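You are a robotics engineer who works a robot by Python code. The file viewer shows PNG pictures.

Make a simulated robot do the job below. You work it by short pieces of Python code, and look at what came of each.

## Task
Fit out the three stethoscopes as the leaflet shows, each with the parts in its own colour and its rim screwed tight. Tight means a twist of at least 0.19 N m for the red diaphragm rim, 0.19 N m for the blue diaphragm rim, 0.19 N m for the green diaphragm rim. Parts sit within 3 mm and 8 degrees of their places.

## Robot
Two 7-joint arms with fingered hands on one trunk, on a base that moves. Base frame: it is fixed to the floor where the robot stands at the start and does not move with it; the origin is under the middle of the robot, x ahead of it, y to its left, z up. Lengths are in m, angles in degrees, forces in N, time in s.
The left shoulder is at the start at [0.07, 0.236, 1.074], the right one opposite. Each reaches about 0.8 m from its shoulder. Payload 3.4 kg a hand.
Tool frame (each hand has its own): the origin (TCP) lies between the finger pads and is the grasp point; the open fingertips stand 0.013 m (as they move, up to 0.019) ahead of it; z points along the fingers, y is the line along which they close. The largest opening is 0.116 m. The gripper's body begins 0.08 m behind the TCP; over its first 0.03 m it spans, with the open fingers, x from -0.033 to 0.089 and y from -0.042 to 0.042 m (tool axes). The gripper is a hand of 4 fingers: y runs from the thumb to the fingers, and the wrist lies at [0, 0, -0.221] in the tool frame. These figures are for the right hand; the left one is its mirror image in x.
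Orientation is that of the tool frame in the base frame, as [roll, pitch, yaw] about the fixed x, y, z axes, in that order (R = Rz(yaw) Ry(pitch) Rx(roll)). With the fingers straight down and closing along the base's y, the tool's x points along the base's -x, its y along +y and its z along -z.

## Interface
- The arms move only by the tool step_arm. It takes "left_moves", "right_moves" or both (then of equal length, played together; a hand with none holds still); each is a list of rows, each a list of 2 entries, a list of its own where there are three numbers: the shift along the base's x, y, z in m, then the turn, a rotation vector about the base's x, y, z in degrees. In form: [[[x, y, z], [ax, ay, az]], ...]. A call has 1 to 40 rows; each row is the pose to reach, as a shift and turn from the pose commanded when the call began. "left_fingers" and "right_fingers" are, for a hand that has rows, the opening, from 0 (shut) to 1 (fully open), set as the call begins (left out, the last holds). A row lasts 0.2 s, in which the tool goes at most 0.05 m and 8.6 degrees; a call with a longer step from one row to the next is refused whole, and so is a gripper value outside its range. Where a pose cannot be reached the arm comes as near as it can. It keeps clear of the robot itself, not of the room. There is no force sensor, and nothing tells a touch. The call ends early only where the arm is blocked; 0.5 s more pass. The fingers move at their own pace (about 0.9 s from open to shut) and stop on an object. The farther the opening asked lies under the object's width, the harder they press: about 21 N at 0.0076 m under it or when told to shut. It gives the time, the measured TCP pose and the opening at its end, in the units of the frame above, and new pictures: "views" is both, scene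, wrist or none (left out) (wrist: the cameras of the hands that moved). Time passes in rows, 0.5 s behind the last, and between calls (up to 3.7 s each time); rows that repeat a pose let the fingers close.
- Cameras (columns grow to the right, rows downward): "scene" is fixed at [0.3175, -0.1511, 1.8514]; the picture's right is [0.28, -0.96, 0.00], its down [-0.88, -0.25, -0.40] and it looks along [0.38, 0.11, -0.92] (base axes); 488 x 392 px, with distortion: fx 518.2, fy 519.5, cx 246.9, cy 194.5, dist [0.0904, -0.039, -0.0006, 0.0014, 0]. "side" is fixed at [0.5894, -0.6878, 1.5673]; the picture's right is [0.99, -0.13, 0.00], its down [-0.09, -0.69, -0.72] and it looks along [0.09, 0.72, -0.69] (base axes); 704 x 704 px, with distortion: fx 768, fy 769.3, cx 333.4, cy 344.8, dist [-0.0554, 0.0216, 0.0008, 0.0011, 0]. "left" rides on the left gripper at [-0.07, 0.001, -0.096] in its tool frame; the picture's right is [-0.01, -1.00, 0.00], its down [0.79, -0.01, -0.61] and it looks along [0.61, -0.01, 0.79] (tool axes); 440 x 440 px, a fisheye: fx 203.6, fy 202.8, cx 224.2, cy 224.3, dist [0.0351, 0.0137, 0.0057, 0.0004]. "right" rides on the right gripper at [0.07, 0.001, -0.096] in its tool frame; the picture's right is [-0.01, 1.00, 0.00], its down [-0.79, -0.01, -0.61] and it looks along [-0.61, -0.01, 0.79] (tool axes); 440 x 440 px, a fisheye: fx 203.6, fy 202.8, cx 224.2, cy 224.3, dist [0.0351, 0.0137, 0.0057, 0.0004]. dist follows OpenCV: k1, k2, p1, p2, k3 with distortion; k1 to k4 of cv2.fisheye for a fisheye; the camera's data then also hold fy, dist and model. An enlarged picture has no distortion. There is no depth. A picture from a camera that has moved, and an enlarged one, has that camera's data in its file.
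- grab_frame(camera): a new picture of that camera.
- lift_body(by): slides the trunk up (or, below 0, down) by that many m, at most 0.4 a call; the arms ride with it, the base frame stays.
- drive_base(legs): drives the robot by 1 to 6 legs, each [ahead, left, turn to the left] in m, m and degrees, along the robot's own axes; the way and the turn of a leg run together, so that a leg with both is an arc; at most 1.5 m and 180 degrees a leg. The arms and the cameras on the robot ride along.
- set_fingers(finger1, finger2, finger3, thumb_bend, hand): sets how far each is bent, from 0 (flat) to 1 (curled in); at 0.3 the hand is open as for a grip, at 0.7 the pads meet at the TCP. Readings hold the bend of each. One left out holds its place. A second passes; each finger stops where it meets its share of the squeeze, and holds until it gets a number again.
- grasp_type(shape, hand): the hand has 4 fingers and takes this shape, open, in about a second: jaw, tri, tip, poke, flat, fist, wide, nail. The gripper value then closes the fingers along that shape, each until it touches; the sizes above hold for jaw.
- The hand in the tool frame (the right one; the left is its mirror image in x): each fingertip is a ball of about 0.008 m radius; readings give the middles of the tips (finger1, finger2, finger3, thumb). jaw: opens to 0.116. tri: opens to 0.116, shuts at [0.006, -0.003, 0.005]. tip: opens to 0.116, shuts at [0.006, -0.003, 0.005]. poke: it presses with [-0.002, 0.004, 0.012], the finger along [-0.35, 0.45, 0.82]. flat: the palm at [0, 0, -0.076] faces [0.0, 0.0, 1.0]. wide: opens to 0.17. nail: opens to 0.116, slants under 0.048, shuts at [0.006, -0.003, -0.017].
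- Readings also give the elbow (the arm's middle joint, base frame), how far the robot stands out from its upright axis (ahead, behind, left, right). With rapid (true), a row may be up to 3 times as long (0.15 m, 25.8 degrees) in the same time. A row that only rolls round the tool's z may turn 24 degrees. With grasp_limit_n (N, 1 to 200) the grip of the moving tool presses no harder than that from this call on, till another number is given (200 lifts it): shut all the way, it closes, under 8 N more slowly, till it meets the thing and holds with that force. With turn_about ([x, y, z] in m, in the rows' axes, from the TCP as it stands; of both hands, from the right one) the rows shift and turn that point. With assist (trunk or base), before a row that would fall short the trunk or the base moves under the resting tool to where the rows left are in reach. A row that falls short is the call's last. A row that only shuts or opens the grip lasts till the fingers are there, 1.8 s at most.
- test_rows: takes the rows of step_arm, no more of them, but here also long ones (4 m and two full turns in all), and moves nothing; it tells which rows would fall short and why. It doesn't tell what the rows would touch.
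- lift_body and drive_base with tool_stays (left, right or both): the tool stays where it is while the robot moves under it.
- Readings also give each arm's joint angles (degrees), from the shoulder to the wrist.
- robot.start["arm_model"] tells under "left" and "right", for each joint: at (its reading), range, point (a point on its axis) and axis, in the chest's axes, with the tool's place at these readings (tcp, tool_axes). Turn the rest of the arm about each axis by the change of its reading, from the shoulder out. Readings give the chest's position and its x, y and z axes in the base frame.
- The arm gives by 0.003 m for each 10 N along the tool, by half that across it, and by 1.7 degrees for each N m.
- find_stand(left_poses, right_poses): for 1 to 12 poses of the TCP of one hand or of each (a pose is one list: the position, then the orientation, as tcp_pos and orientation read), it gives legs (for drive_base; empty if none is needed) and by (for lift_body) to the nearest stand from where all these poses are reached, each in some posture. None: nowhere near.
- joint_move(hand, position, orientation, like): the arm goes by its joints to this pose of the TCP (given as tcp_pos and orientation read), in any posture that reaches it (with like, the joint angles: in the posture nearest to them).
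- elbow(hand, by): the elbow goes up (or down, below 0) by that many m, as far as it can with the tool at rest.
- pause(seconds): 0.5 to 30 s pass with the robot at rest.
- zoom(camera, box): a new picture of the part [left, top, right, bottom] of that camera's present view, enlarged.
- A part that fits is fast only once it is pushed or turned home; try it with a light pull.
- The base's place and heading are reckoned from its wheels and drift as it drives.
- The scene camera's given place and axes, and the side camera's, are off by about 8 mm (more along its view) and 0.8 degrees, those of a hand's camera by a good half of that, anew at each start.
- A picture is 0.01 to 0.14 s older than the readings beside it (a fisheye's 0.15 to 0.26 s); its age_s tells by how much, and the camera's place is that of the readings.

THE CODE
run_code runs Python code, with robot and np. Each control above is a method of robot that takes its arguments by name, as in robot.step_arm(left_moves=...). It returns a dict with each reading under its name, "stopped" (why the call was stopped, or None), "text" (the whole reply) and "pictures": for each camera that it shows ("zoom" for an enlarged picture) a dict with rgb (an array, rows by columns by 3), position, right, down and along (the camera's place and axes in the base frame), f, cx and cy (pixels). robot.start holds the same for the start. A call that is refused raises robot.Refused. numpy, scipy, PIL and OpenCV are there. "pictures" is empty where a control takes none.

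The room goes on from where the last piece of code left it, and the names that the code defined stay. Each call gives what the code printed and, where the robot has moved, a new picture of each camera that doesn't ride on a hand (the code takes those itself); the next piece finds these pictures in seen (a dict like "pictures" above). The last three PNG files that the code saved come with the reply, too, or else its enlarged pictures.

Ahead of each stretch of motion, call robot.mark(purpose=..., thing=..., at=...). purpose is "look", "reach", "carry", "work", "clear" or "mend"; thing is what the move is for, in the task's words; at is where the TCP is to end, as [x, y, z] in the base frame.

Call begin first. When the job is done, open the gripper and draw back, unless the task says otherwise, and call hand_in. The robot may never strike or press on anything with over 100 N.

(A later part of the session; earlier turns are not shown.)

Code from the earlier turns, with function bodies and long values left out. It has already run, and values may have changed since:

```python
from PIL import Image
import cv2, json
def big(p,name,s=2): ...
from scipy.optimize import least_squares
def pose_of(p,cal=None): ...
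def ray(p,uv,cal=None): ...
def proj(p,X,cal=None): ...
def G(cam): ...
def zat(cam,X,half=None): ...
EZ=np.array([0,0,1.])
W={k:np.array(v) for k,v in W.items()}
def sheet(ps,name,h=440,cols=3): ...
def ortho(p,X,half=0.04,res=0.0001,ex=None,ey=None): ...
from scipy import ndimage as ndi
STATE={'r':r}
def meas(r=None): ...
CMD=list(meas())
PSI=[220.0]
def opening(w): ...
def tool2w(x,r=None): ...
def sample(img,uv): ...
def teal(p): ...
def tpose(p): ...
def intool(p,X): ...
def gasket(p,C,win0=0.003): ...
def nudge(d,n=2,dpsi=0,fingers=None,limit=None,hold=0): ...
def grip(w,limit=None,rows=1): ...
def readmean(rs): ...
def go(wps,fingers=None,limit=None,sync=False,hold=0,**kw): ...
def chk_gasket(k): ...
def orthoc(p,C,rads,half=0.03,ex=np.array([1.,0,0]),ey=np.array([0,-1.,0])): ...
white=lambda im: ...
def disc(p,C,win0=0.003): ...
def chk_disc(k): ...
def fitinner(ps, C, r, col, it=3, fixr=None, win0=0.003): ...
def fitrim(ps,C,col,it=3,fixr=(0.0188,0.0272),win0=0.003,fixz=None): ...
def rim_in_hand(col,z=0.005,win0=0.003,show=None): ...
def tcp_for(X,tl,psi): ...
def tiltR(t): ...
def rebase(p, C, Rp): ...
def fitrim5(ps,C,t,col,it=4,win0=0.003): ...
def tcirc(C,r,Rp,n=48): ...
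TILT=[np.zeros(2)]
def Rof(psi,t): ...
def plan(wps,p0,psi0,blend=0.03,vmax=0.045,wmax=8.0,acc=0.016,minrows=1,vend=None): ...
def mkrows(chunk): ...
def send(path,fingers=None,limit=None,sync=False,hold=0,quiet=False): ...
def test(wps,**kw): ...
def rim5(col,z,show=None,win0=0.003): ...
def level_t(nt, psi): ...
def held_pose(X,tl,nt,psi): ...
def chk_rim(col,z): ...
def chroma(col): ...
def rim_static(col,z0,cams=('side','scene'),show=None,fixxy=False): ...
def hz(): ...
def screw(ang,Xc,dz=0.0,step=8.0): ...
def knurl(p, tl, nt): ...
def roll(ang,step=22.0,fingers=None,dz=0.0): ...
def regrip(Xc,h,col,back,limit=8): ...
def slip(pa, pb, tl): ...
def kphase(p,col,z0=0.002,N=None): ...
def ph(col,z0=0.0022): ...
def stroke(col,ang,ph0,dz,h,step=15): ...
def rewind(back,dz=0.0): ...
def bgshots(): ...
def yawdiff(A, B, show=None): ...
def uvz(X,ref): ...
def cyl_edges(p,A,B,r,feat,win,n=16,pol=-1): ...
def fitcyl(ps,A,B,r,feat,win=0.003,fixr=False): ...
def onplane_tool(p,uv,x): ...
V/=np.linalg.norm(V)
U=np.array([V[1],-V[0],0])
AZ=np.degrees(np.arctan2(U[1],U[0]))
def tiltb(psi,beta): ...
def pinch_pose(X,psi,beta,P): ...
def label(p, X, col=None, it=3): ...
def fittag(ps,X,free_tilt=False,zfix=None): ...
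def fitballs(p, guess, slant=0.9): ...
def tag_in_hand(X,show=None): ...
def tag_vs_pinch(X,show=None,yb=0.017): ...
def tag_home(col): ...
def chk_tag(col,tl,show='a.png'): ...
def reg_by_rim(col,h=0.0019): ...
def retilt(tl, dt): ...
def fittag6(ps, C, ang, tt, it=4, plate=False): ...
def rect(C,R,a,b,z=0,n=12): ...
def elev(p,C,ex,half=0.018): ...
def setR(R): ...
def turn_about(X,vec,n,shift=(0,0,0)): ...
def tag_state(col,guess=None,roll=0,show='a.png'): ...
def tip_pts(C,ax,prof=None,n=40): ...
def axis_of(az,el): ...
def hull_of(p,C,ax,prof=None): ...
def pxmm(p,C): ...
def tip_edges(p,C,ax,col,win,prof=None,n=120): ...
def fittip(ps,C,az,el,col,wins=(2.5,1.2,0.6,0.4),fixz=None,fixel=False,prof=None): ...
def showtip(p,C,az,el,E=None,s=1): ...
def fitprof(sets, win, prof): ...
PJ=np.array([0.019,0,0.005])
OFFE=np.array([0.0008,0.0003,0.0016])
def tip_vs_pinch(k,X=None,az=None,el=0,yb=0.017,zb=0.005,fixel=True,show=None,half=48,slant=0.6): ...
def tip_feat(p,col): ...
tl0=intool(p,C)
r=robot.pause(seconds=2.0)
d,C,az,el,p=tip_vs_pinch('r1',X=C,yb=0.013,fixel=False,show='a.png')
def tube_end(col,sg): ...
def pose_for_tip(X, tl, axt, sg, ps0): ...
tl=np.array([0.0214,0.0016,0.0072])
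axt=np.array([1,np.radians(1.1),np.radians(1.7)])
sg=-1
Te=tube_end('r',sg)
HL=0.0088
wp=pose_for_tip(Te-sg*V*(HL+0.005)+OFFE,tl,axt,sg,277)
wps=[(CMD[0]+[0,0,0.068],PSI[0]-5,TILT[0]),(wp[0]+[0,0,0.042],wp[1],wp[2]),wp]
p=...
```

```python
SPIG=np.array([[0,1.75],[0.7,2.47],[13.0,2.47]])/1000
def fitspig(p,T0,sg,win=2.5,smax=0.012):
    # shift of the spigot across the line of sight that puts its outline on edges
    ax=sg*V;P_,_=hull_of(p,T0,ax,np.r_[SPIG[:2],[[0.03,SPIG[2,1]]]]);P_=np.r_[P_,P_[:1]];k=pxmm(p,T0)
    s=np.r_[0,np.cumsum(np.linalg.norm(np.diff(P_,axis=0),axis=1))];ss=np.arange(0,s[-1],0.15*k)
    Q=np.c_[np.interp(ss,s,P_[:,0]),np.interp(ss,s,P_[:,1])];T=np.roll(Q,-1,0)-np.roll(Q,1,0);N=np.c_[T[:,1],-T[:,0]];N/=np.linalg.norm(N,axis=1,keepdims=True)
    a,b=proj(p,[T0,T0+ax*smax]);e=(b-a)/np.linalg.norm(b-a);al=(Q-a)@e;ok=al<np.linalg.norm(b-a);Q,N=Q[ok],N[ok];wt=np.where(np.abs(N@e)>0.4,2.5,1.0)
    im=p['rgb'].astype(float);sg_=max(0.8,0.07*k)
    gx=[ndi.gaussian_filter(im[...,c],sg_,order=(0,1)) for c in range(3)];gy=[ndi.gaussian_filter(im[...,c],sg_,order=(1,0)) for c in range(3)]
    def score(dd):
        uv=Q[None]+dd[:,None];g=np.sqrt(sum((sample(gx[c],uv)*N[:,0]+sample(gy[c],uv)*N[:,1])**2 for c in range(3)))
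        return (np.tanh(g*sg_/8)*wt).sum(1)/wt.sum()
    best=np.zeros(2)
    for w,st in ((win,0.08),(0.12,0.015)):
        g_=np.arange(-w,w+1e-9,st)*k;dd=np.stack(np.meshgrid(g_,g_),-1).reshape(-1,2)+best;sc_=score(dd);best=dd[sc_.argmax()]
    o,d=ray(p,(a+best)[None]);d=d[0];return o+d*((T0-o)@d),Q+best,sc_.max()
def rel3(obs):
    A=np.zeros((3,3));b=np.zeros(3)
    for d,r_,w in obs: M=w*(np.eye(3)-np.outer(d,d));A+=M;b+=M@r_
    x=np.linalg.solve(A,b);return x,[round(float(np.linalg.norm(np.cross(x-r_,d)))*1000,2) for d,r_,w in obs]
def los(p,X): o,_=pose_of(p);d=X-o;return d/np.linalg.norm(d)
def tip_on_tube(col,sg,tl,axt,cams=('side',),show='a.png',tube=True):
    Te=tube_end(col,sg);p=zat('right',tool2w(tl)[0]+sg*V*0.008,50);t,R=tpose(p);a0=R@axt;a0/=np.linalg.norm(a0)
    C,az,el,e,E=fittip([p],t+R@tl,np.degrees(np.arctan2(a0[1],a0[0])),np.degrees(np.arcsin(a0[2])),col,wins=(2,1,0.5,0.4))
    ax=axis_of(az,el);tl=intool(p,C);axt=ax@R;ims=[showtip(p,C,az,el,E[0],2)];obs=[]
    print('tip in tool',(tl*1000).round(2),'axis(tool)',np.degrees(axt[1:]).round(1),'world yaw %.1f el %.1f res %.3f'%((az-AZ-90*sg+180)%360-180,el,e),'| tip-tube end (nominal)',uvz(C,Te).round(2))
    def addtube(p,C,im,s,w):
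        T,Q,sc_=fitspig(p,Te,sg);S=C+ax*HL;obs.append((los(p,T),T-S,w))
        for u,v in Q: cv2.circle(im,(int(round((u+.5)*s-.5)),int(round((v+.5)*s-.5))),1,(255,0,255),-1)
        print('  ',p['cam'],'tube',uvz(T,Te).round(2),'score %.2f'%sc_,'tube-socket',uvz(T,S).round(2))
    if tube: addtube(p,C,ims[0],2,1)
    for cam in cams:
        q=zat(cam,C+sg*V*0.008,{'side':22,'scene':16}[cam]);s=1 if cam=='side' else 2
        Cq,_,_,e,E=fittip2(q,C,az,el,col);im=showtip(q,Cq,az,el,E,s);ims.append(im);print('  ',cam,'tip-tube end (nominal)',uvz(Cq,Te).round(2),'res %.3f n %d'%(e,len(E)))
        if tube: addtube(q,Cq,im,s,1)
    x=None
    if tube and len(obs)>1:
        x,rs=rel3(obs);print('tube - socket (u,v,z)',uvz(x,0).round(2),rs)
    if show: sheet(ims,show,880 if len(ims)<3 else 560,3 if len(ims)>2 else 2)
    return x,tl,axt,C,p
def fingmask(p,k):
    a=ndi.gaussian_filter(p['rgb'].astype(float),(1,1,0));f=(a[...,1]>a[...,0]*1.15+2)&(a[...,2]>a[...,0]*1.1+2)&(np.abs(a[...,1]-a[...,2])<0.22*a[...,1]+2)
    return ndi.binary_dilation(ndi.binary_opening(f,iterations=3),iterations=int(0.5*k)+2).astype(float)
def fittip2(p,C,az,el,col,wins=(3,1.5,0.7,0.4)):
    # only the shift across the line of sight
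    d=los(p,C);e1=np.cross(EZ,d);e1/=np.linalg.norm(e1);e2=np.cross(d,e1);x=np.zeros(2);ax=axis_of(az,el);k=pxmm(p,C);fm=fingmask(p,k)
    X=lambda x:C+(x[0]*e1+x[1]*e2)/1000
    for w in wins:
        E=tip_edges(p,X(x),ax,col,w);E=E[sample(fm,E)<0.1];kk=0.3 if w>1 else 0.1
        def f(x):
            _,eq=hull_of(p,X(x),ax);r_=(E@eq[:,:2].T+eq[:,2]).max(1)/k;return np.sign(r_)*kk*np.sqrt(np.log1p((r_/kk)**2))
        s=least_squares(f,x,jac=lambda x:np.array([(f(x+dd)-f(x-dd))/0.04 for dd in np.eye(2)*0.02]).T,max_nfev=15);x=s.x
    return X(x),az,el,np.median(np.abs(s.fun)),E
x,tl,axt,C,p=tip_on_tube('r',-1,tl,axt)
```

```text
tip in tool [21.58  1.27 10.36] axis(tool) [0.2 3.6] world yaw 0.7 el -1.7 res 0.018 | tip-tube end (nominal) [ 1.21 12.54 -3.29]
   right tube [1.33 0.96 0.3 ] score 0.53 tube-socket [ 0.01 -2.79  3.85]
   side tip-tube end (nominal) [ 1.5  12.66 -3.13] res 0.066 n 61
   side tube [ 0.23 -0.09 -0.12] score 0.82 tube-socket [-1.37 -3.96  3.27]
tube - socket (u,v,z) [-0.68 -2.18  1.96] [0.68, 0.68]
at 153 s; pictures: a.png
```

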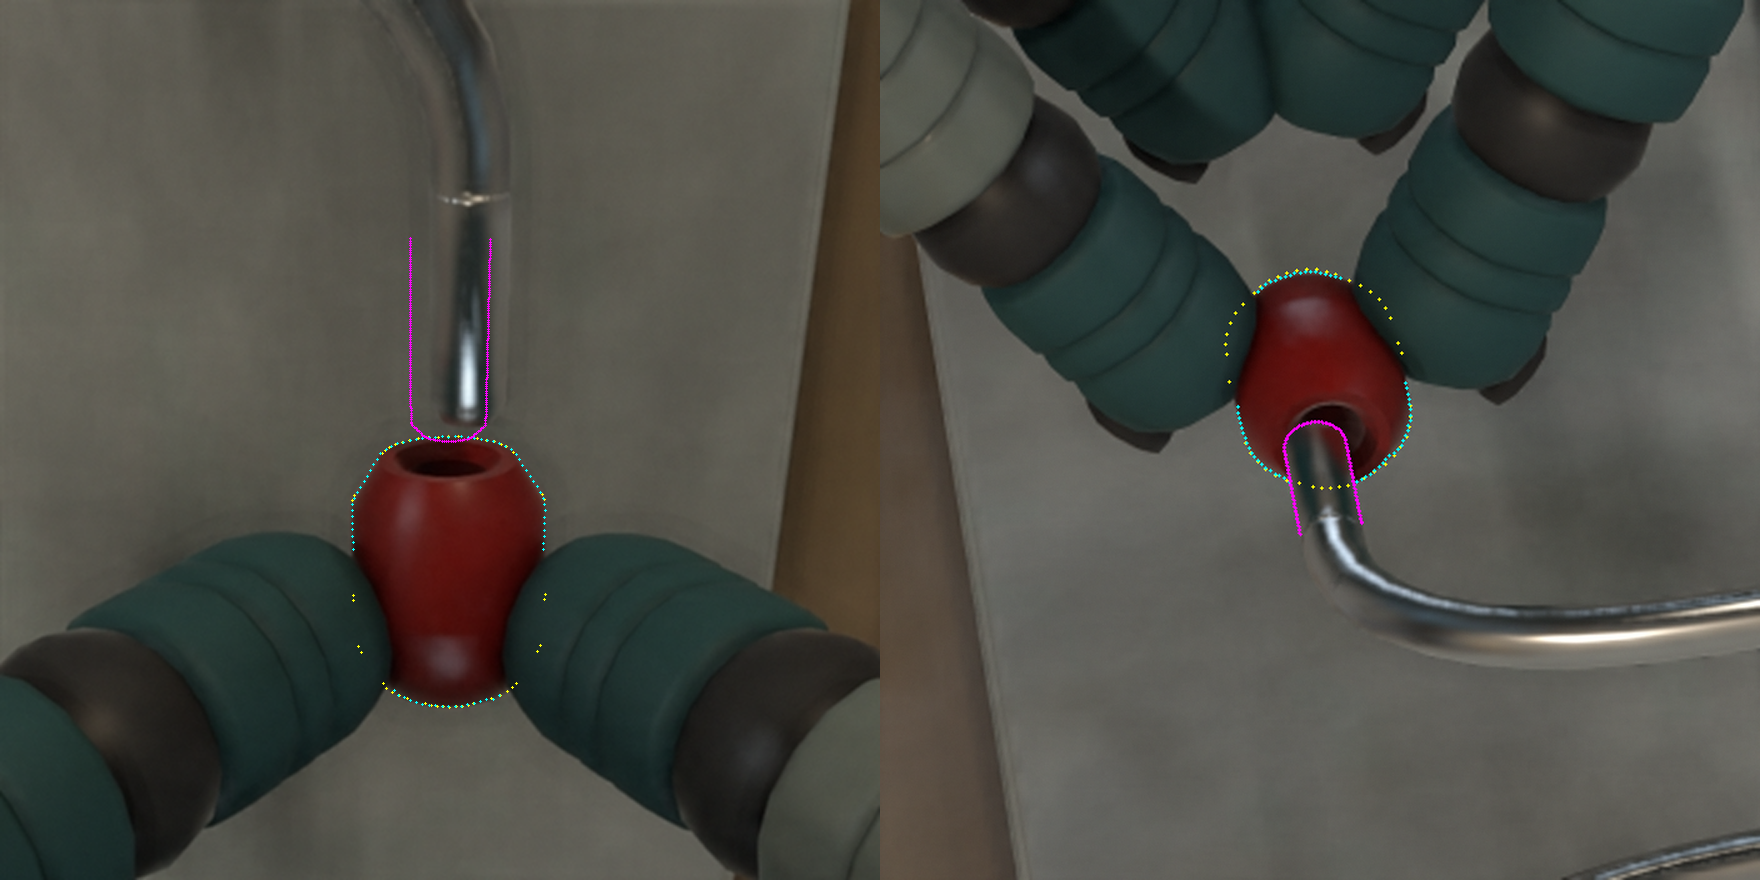

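```python
p0=CMD[0].copy();corr=-U*0.0012+EZ*0.0032
robot.mark(purpose="work",thing="red ear tip",at=[float(v) for v in p0+corr-V*0.0133])
send([(p0+corr*0.7-V*0.0005,PSI[0]),(p0+corr-V*0.0018,PSI[0]),(p0+corr-V*0.004,PSI[0]),(p0+corr-V*0.0062,PSI[0])])
x,tl,axt,C,p=tip_on_tube('r',-1,tl,axt,tube=False)
print(np.array(STATE['r']['right_fingertips'])*1000)
```

```text
t 154.2 tcp [0.4657 0.273  0.8766] err mm [-1.4 -2.7 -2.7] rot [-0.16  0.38 -0.16] w 0.0011 q [  43.   16.  -80.   93. -134.   90.  105.] elb [ 0.57 -0.    1.13]
tip in tool [21.99  1.78 14.87] axis(tool) [-13.8  -4.3] world yaw 14.9 el 6.0 res 0.062 | tip-tube end (nominal) [-1.19  5.74 -3.73]
   side tip-tube end (nominal) [-2.45  5.15 -4.54] res 0.112 n 58
[[ 19.5   6.7   2.7]
 [-18.8   5.7   4.1]
 [-19.2  -5.6   4.3]
 [ 17.8  -6.1   2.3]]
at 154 s; pictures: scene, side, a.png
```

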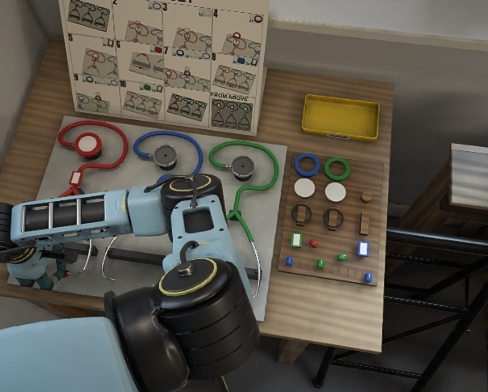

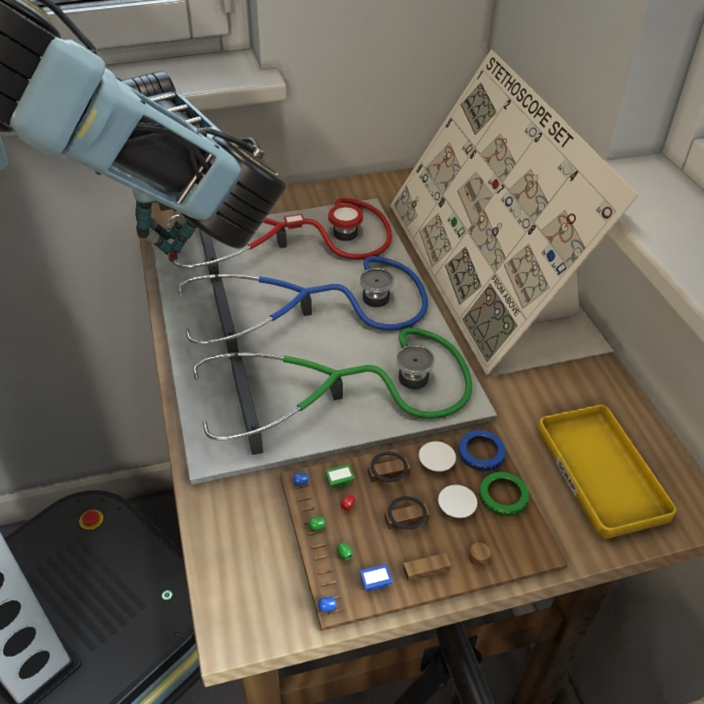

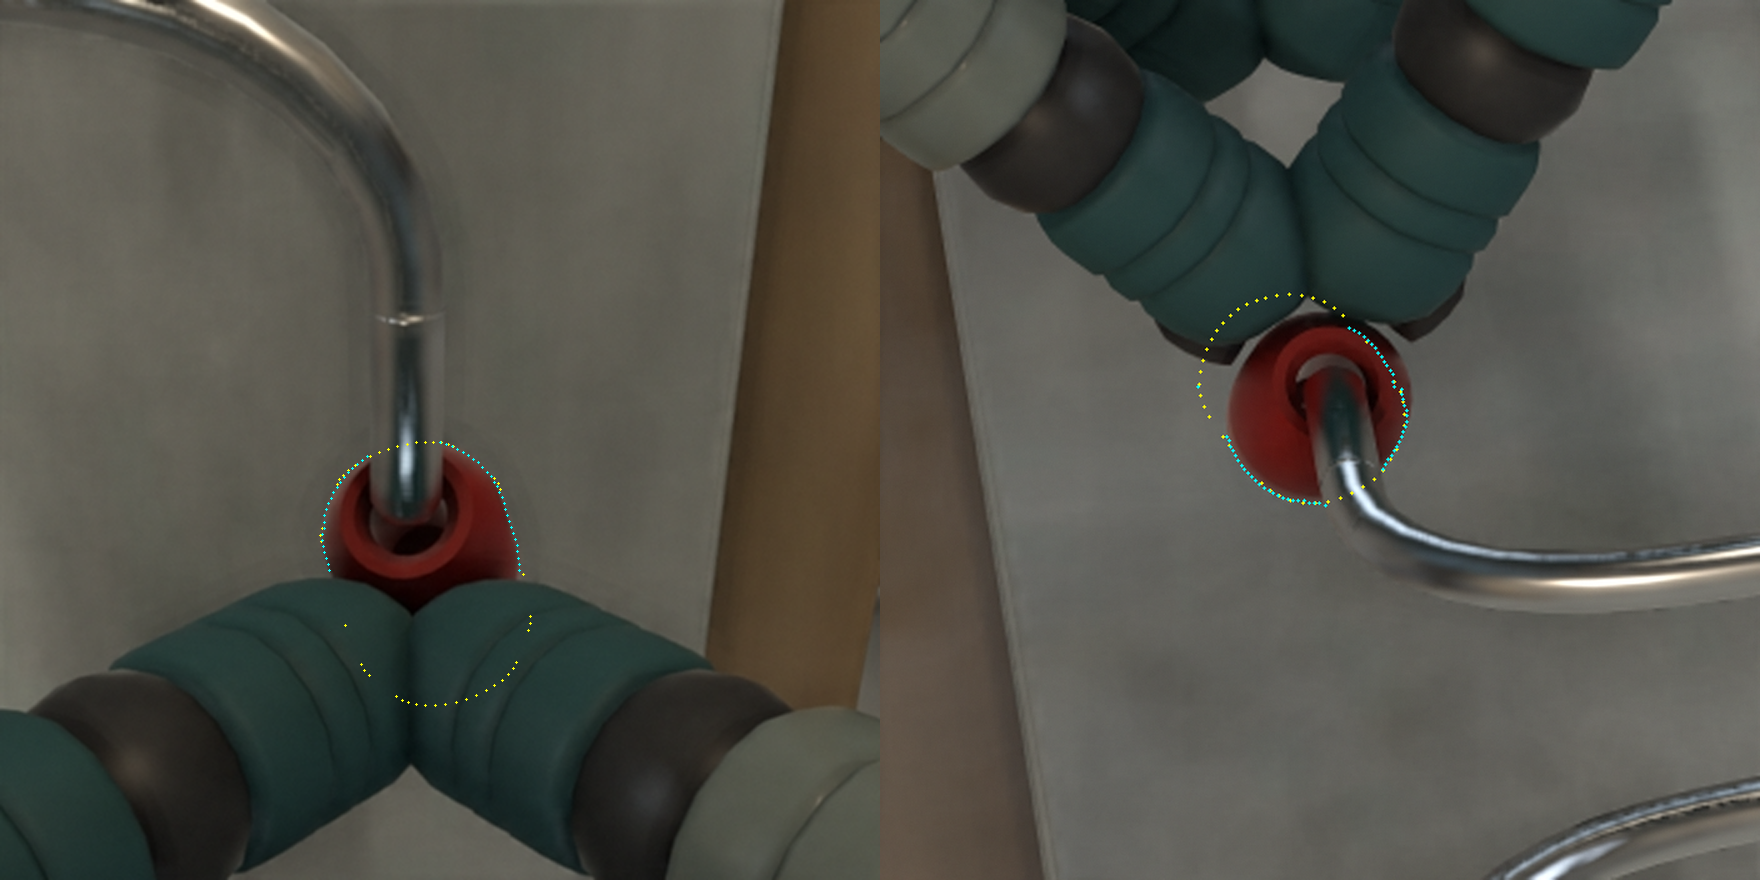

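```python
Te=tube_end('r',-1)
p=zat('right',Te+V*0.004,36);ps=zat('side',Te+V*0.004,16);sc=zat('scene',Te+V*0.004,14)
sheet([p,ps,sc],'a.png',620,3)
C,az,el,e,E=fittip([ps,sc],Te+V*0.005-EZ*0.004,AZ-90+10,30,'r',wins=(2,1,0.5,0.4));print(uvz(C,Te).round(2),az-AZ+90,el,e)
sheet([showtip(p,C,az,el,None,2),showtip(ps,C,az,el,E[0]),showtip(sc,C,az,el,E[1],2)],'b.png',620,3)
```

```text
[-1.22  5.85 -6.59] 13.645880707367624 47.360005976343 0.022080265455488655
at 154 s; pictures: none, as the robot has not moved
```

```python
im=np.vstack([np.array(Image.open('a.png').resize((1860,500))),np.array(Image.open('b.png').resize((1860,500)))]) if False else None
def sq(a):
    h,w=a.shape[:2];m=min(h,w);return a[(h-m)//2:(h-m)//2+m,(w-m)//2:(w-m)//2+m]
sheet([p['rgb'],ps['rgb'],sq(sc['rgb']),showtip(p,C,az,el,None,2),showtip(ps,C,az,el,E[0]),sq(showtip(sc,C,az,el,E[1],2))],'c.png',620,3)
```

```text
at 154 s; pictures: c.png
```

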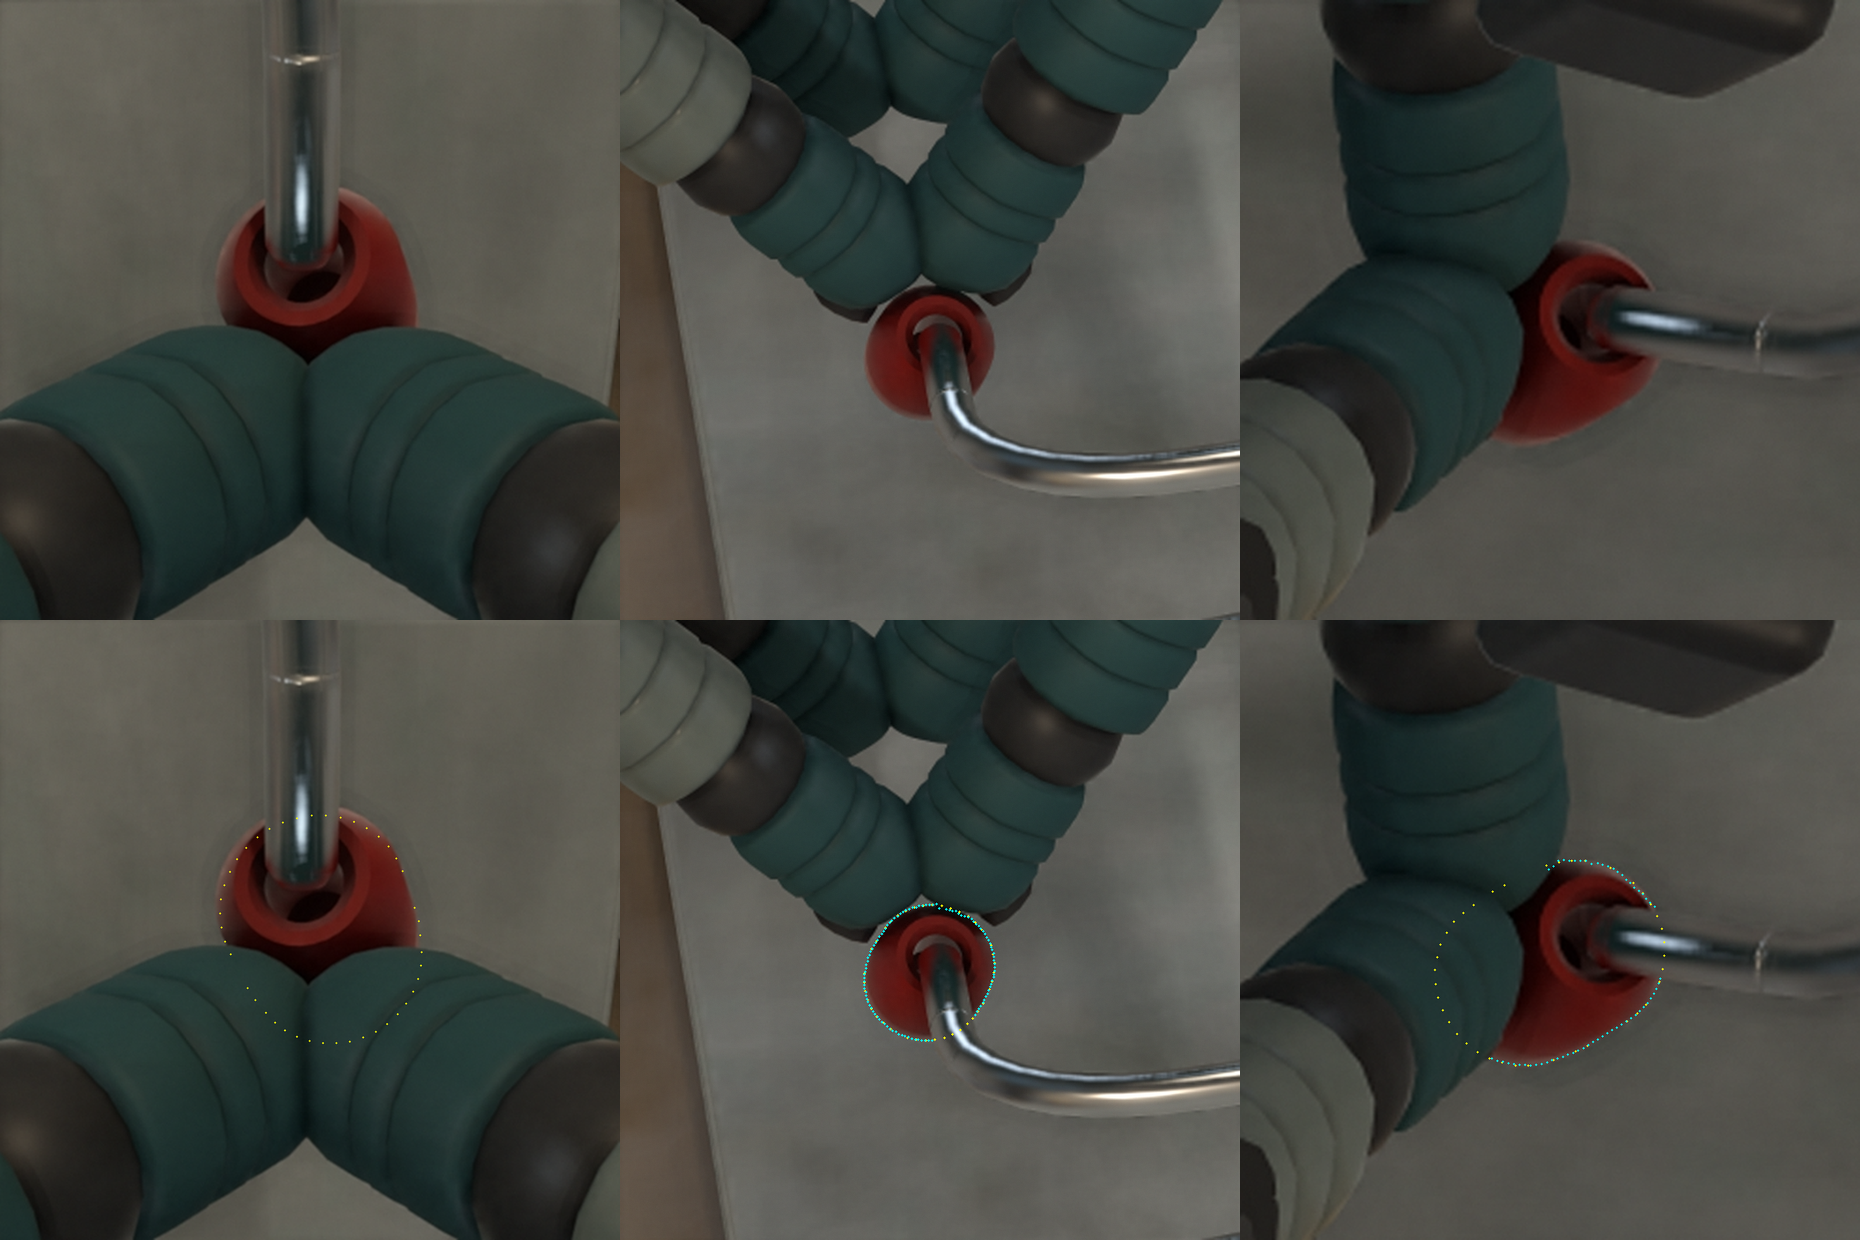

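```python
print(intool(p,C)*1000, uvz(tool2w([0.019,0,0.003])[0],Te))
pf=G('right');ps2=zat('side',Te-EZ*0.03-V*0.03,70)
ims=[]
for z in (0.8335,):
    for q in (pf,ps2):
        X=Te.copy();X[2]=z;im,_=ortho(q,X,0.08,0.0002,U,-V);im=im.copy()
        for k in range(-8,9):
            cv2.line(im,(400+k*50,0),(400+k*50,14),(255,255,0),1);cv2.line(im,(0,400+k*50),(14,400+k*50),(255,255,0),1)
        cv2.drawMarker(im,(400,400),(255,255,0));ims.append(im)
sheet(ims,'a.png',800,2);big(pf,'b.png',2)
```

```text
[21.7804  1.7956 17.7296] [-0.5833  7.8899  6.2601]
at 154 s; pictures: a.png, b.png
```

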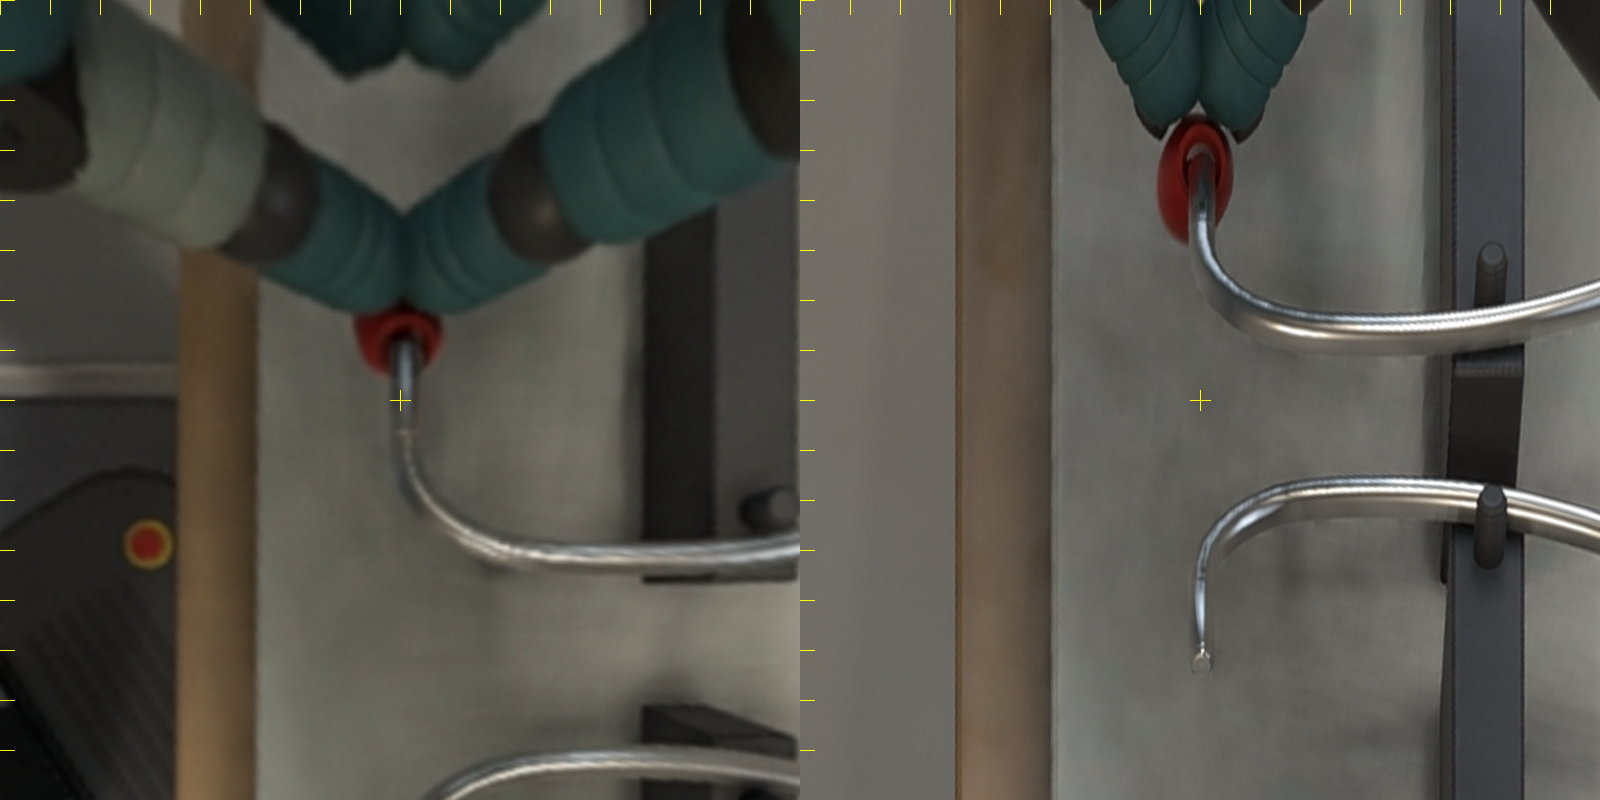

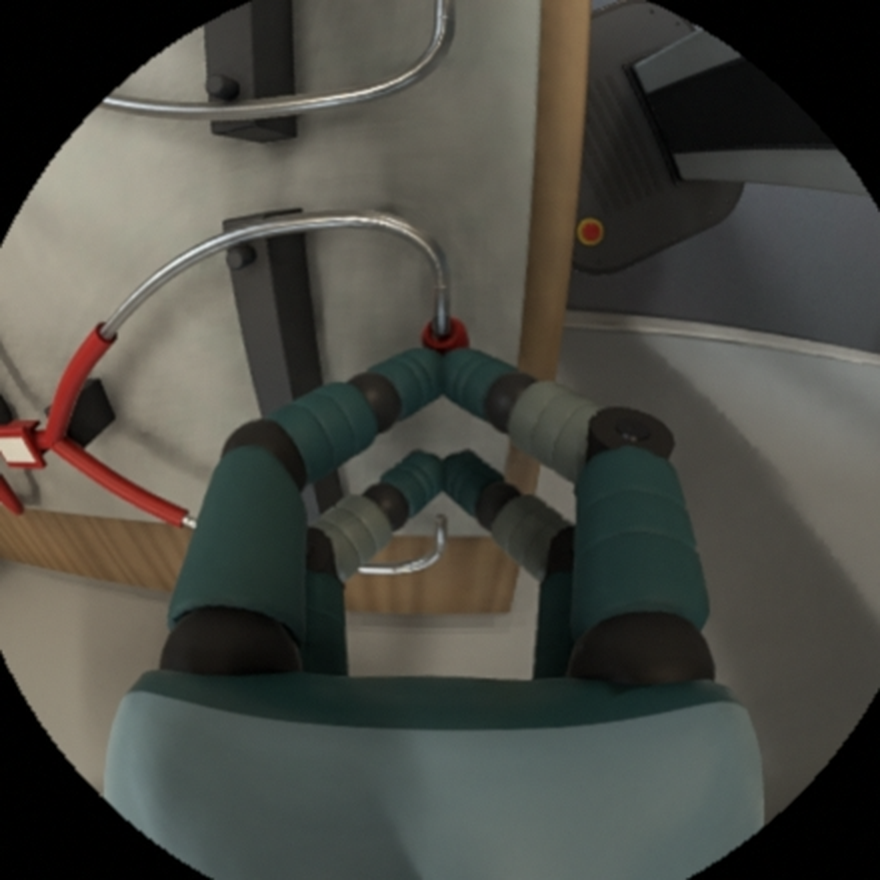

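```python
dv=V*0.0035+EZ*0.001+U*0.0005
robot.mark(purpose="mend",thing="red ear tip",at=[float(v) for v in CMD[0]+dv])
nudge(dv,4)
p=zat('right',Te-EZ*0.02,70);ps=zat('side',Te-EZ*0.02,40)
sheet([p,ps],'a.png',880,2)
```

```text
t 155.5 tcp [0.4669 0.2782 0.8791] err mm [-0.2 -1.  -1.2] rot [-0.16  0.38 -0.16] w 0.0001 q [  44.   15.  -79.   92. -134.   90.  105.] elb [ 0.57 -0.    1.13]
at 156 s; pictures: scene, side, a.png
```

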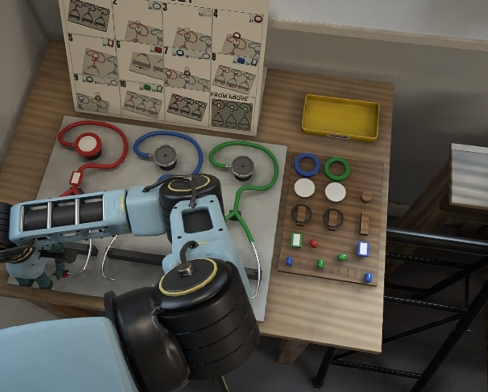

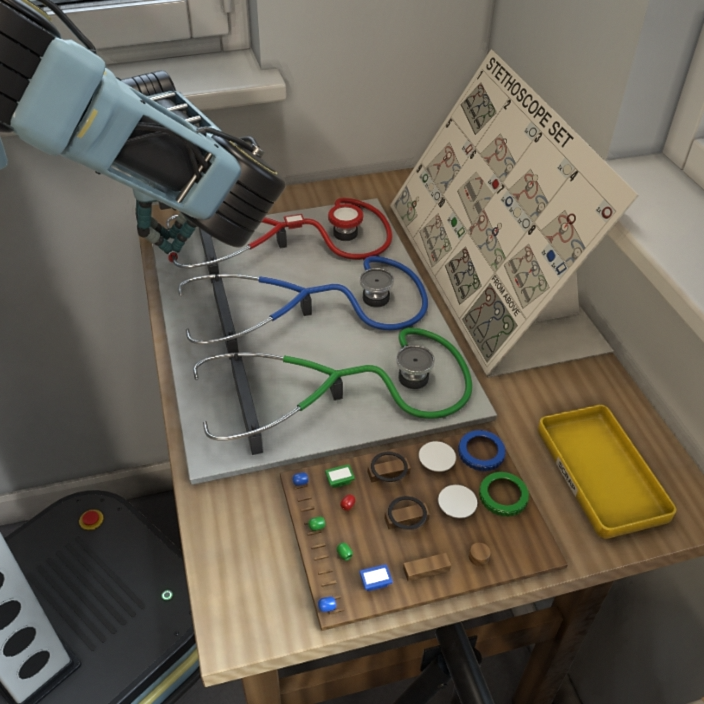

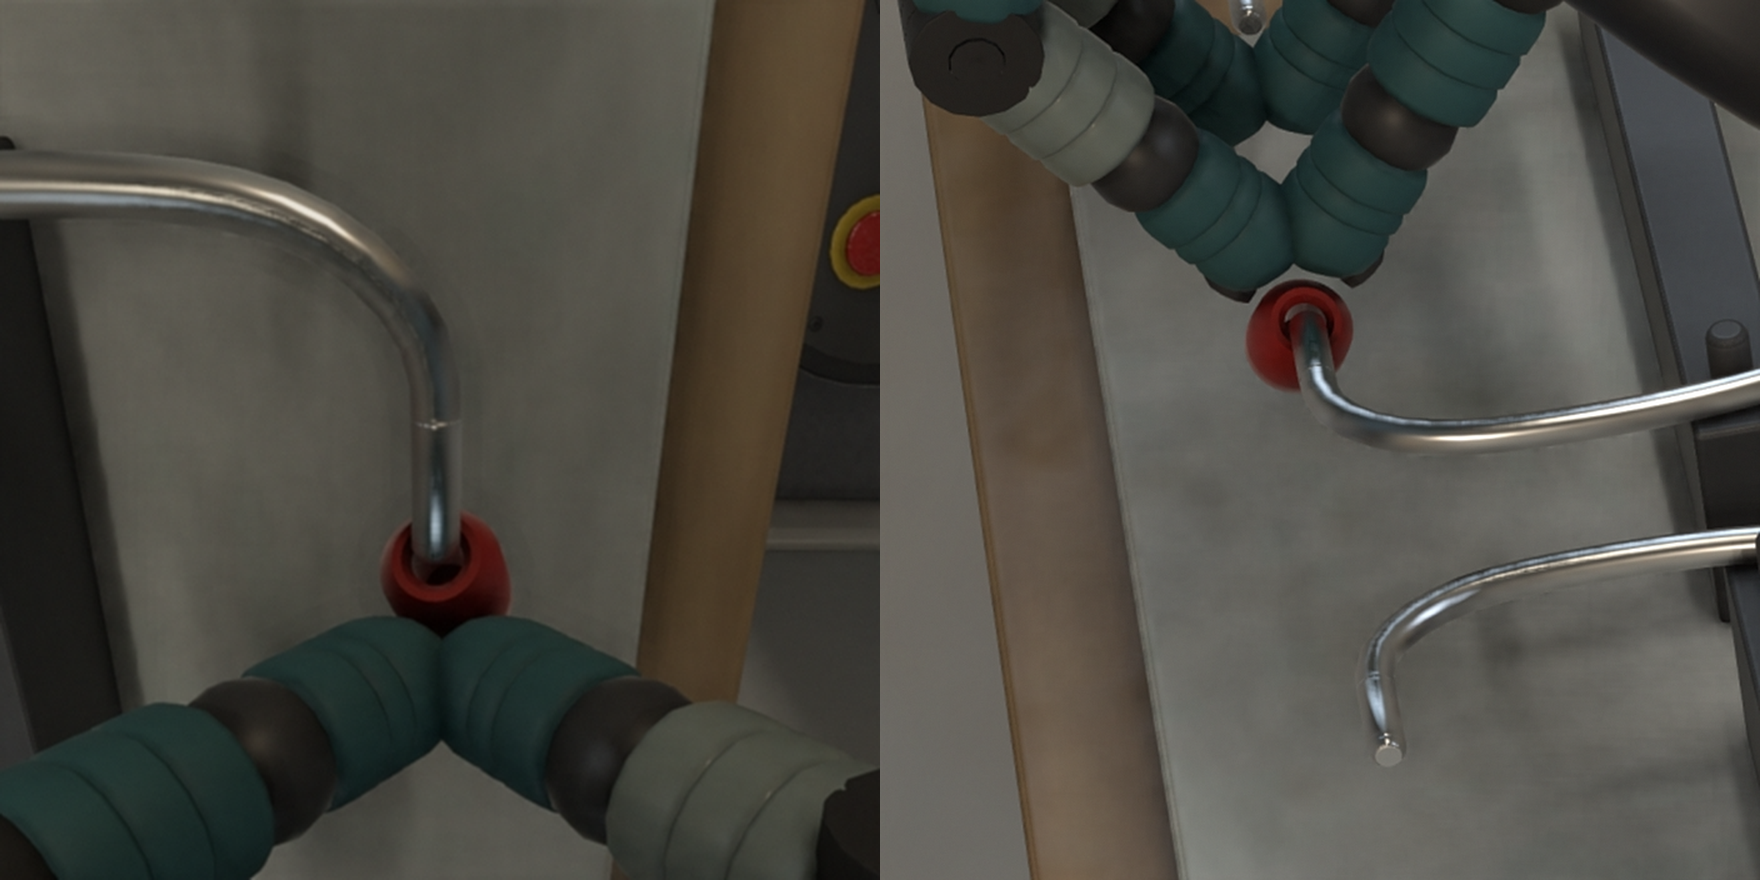

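```python
ps=zat('side',Te+V*0.004,16);sc=zat('scene',Te+V*0.004,14)
C,az,el,e,E=fittip([ps,sc],Te+U*-0.0012+V*0.00585-EZ*0.0066,AZ-90+13.6,47,'r',wins=(1.5,1,0.5,0.4));print(uvz(C,Te).round(2),az-AZ+90,el,e)
CH,AZH,ELH=C.copy(),az,el
def pose_ax(X,tl,axt,aw,ps0):
    a=np.array(axt)/np.linalg.norm(axt);y=np.array([0,1.,0]);y=y-a*(a@y);y/=np.linalg.norm(y);Mt=np.c_[a,y,np.cross(a,y)]
    yw=np.cross(aw,EZ);yw/=np.linalg.norm(yw);Mw=np.c_[aw,yw,np.cross(aw,yw)];R=Mw@Mt.T
    ps,t=setR(R);ps+=360*round((ps0-ps)/360);return (np.array(X)-R@tl,ps,t)
print('commanded minus true now',uvz(CMD[0],meas()[0]))
OFFR=np.array([0.0002,0.0011,0.0015])
axh=axis_of(az,el);axt2=np.array([np.cos(np.radians(32)),0,-np.sin(np.radians(32))])
wg=pose_ax(C-axh*0.001+OFFR,PJ,axt2,axh,290);print(wg)
we=pose_ax(Te+V*0.0098+OFFR,PJ,axt2,-V,277);print(we)
R_=Rof(wg[1],wg[2]);print('idle ball z',(wg[0]+R_@[-0.019,0,0.005]))
print(test([wg,we,(we[0]-V*0.012,we[1],we[2])]))
robot.mark(purpose="mend",thing="red ear tip",at=[float(v) for v in wg[0]])
go([(CMD[0]+V*0.001,PSI[0],TILT[0]),wg],fingers=opening(0.023),acc=0.005,vend=0.005)
d,C2,az2,el2,p=tip_vs_pinch('r1',X=C,az=az,el=el,yb=0.0195,fixel=False)
ps=zat('side',C,22);sheet([showtip(p,C2,az2,el2,None,2),ps],'a.png',880,2)
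```

```text
[-1.19  5.7  -6.69] 13.978919669011105 48.95433263346283 0.02091891070362503
commanded minus true now [0.3431 0.9497 1.2004]
(array([0.4609, 0.2719, 0.8612]), np.float64(291.3224656716836), array([-15.7938,  -6.1649]))
(array([0.4672, 0.2705, 0.8837]), np.float64(277.34354600267244), array([31.7375,  4.0902]))
idle ball z [0.4549 0.2874 0.8509]
11 every row is in reach
True
t 157.6 tcp [0.4606 0.2722 0.8588] err mm [-0.3  0.3 -2.4] rot [ 0.24  0.09 -0.42] w 0.0234 q [  47.    3.  -86.   76. -131.   98.   93.] elb [0.54 0.05 1.14]
balls [[19.0, 19.4, 3.7], [19.0, -19.4, 4.1]] tip [0.4677 0.2513 0.8605] az -67.8 el 48.0 | tip-pinch world [ 0.33 -1.2  -1.94] tool [0.63 0.12 2.21] axis(tool) [ -0.9 -29.7] res 0.021
at 158 s; pictures: scene, side, a.png
```

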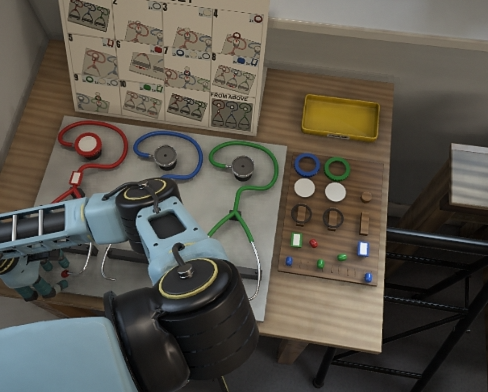

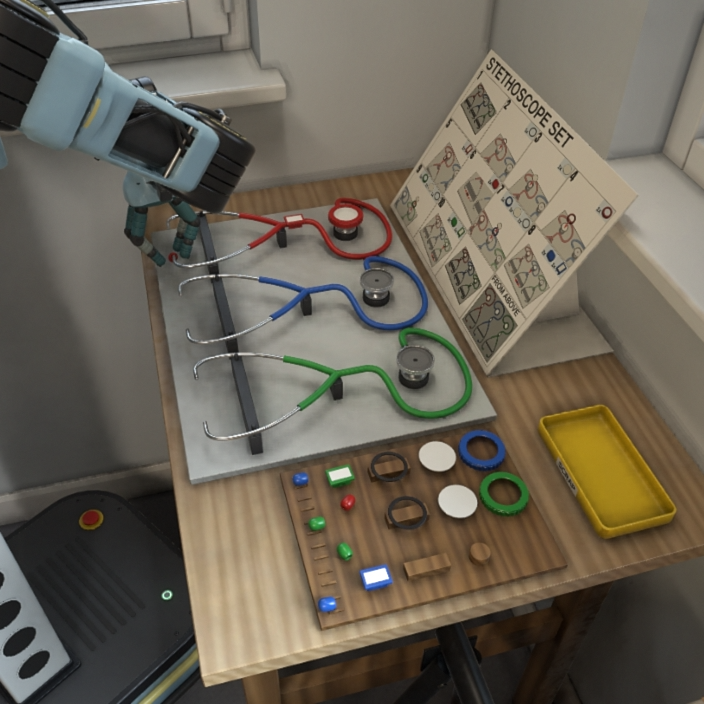

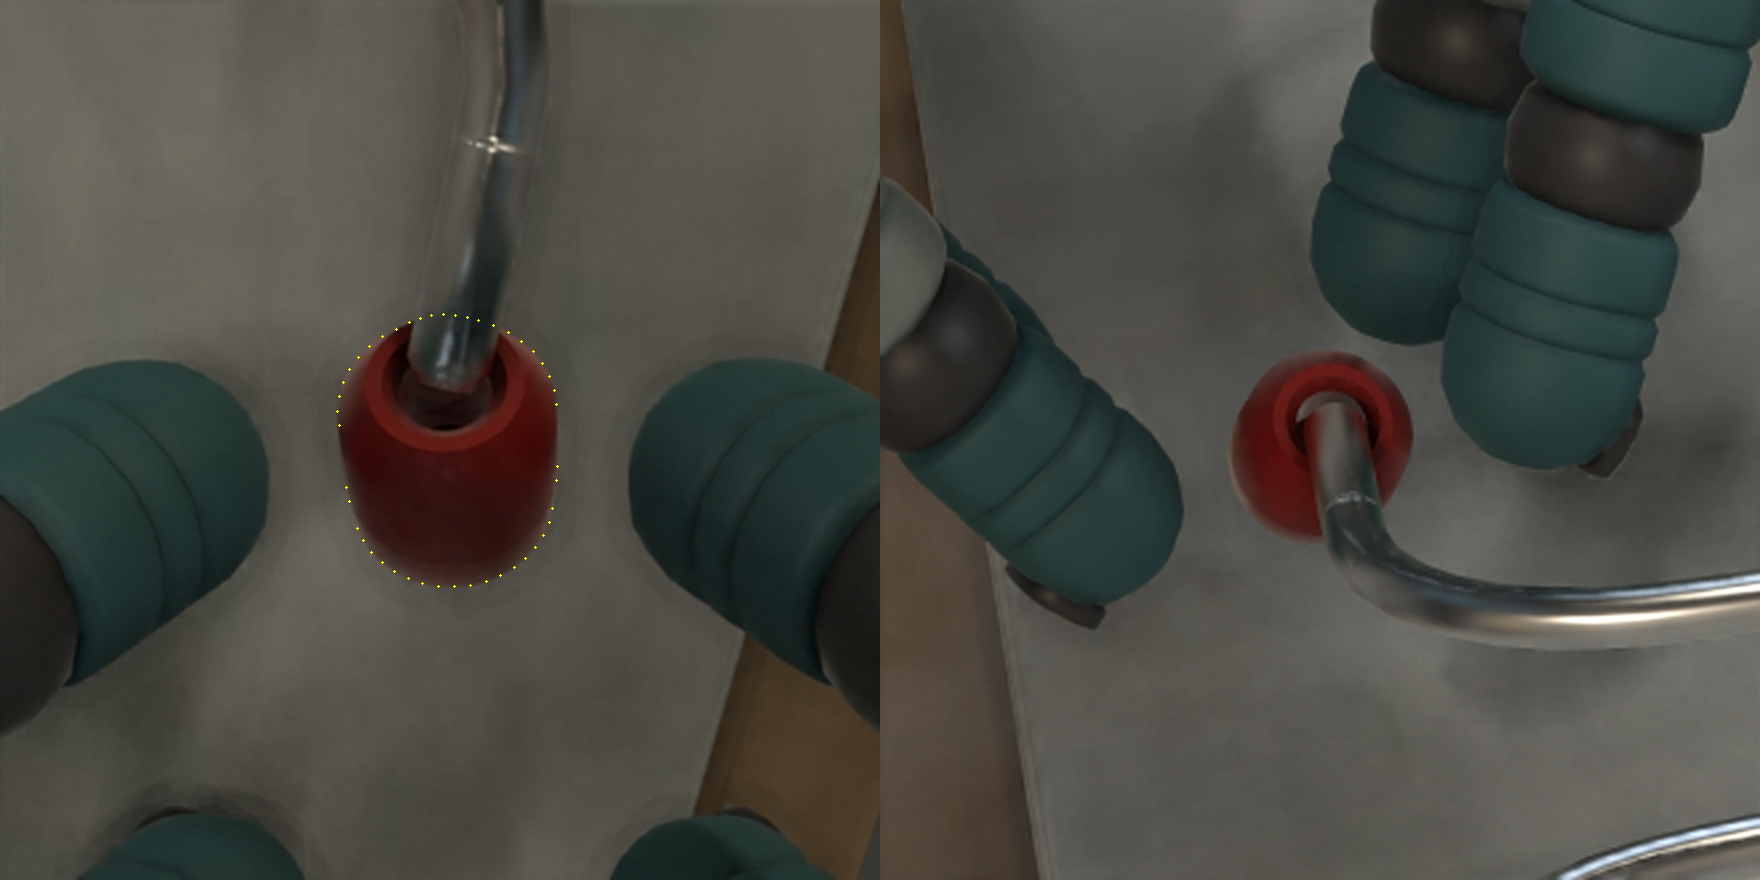

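```python
nudge(CMD[1]@np.array([0,0.0001,0.0025]),2)
d,C2,az2,el2,p=tip_vs_pinch('r1',X=C2,az=az2,el=el2,yb=0.0195,fixel=False)
grip(0,5)
d,C2,az2,el2,p=tip_vs_pinch('r1',X=C2,az=az2,el=el2,yb=0.0135,fixel=False)
ps=zat('side',C,22);sc=zat('scene',C,14)
C3,az3,el3,e,E=fittip([ps,sc],CH,AZH,ELH,'r',wins=(1.5,1,0.5,0.4));print(uvz(C3,Te).round(2),az3-AZ+90,el3,e)
sheet([showtip(p,C2,az2,el2,None,2),showtip(ps,C3,az3,el3,E[0])],'a.png',880,2)
```

```text
t 158.4 tcp [0.4616 0.2691 0.8584] err mm [ 0.5 -2.  -0.4] rot [ 0.24  0.09 -0.42] w 0.0234 q [  47.    3.  -86.   76. -131.   98.   93.] elb [0.54 0.05 1.14]
balls [[19.0, 19.4, 3.6], [19.0, -19.4, 4.1]] tip [0.4667 0.2507 0.8586] az -68.1 el 48.0 | tip-pinch world [ 0.49 -0.32  0.17] tool [ 0.5  -0.34 -0.03] axis(tool) [ -0.6 -29.8] res 0.022
t 159.9 tcp [0.4605 0.2712 0.858 ] err mm [-0.6  0.1 -0.8] rot [ 0.24  0.09 -0.42] w 0.0072 q [  47.    3.  -86.   76. -131.   98.   93.] elb [0.54 0.05 1.14]
[[ 19.1  14.    4. ]
 [-19.2   6.6   4.4]
 [-18.9  -5.8   4.2]
 [ 18.  -11.9   3.8]] None
balls [[19.0, 14.6, 3.8], [19.0, -13.4, 4.3]] tip [0.4686 0.2518 0.8614] az -60.3 el 43.5 | tip-pinch world [0.36 0.34 0.96] tool [ 0.1  -0.46 -0.97] axis(tool) [ -6.3 -25.9] res 0.036
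[-2.27  5.91 -6.1 ] 23.159283221812615 44.033352021591924 0.03735081053862318
at 160 s; pictures: scene, side, a.png
```

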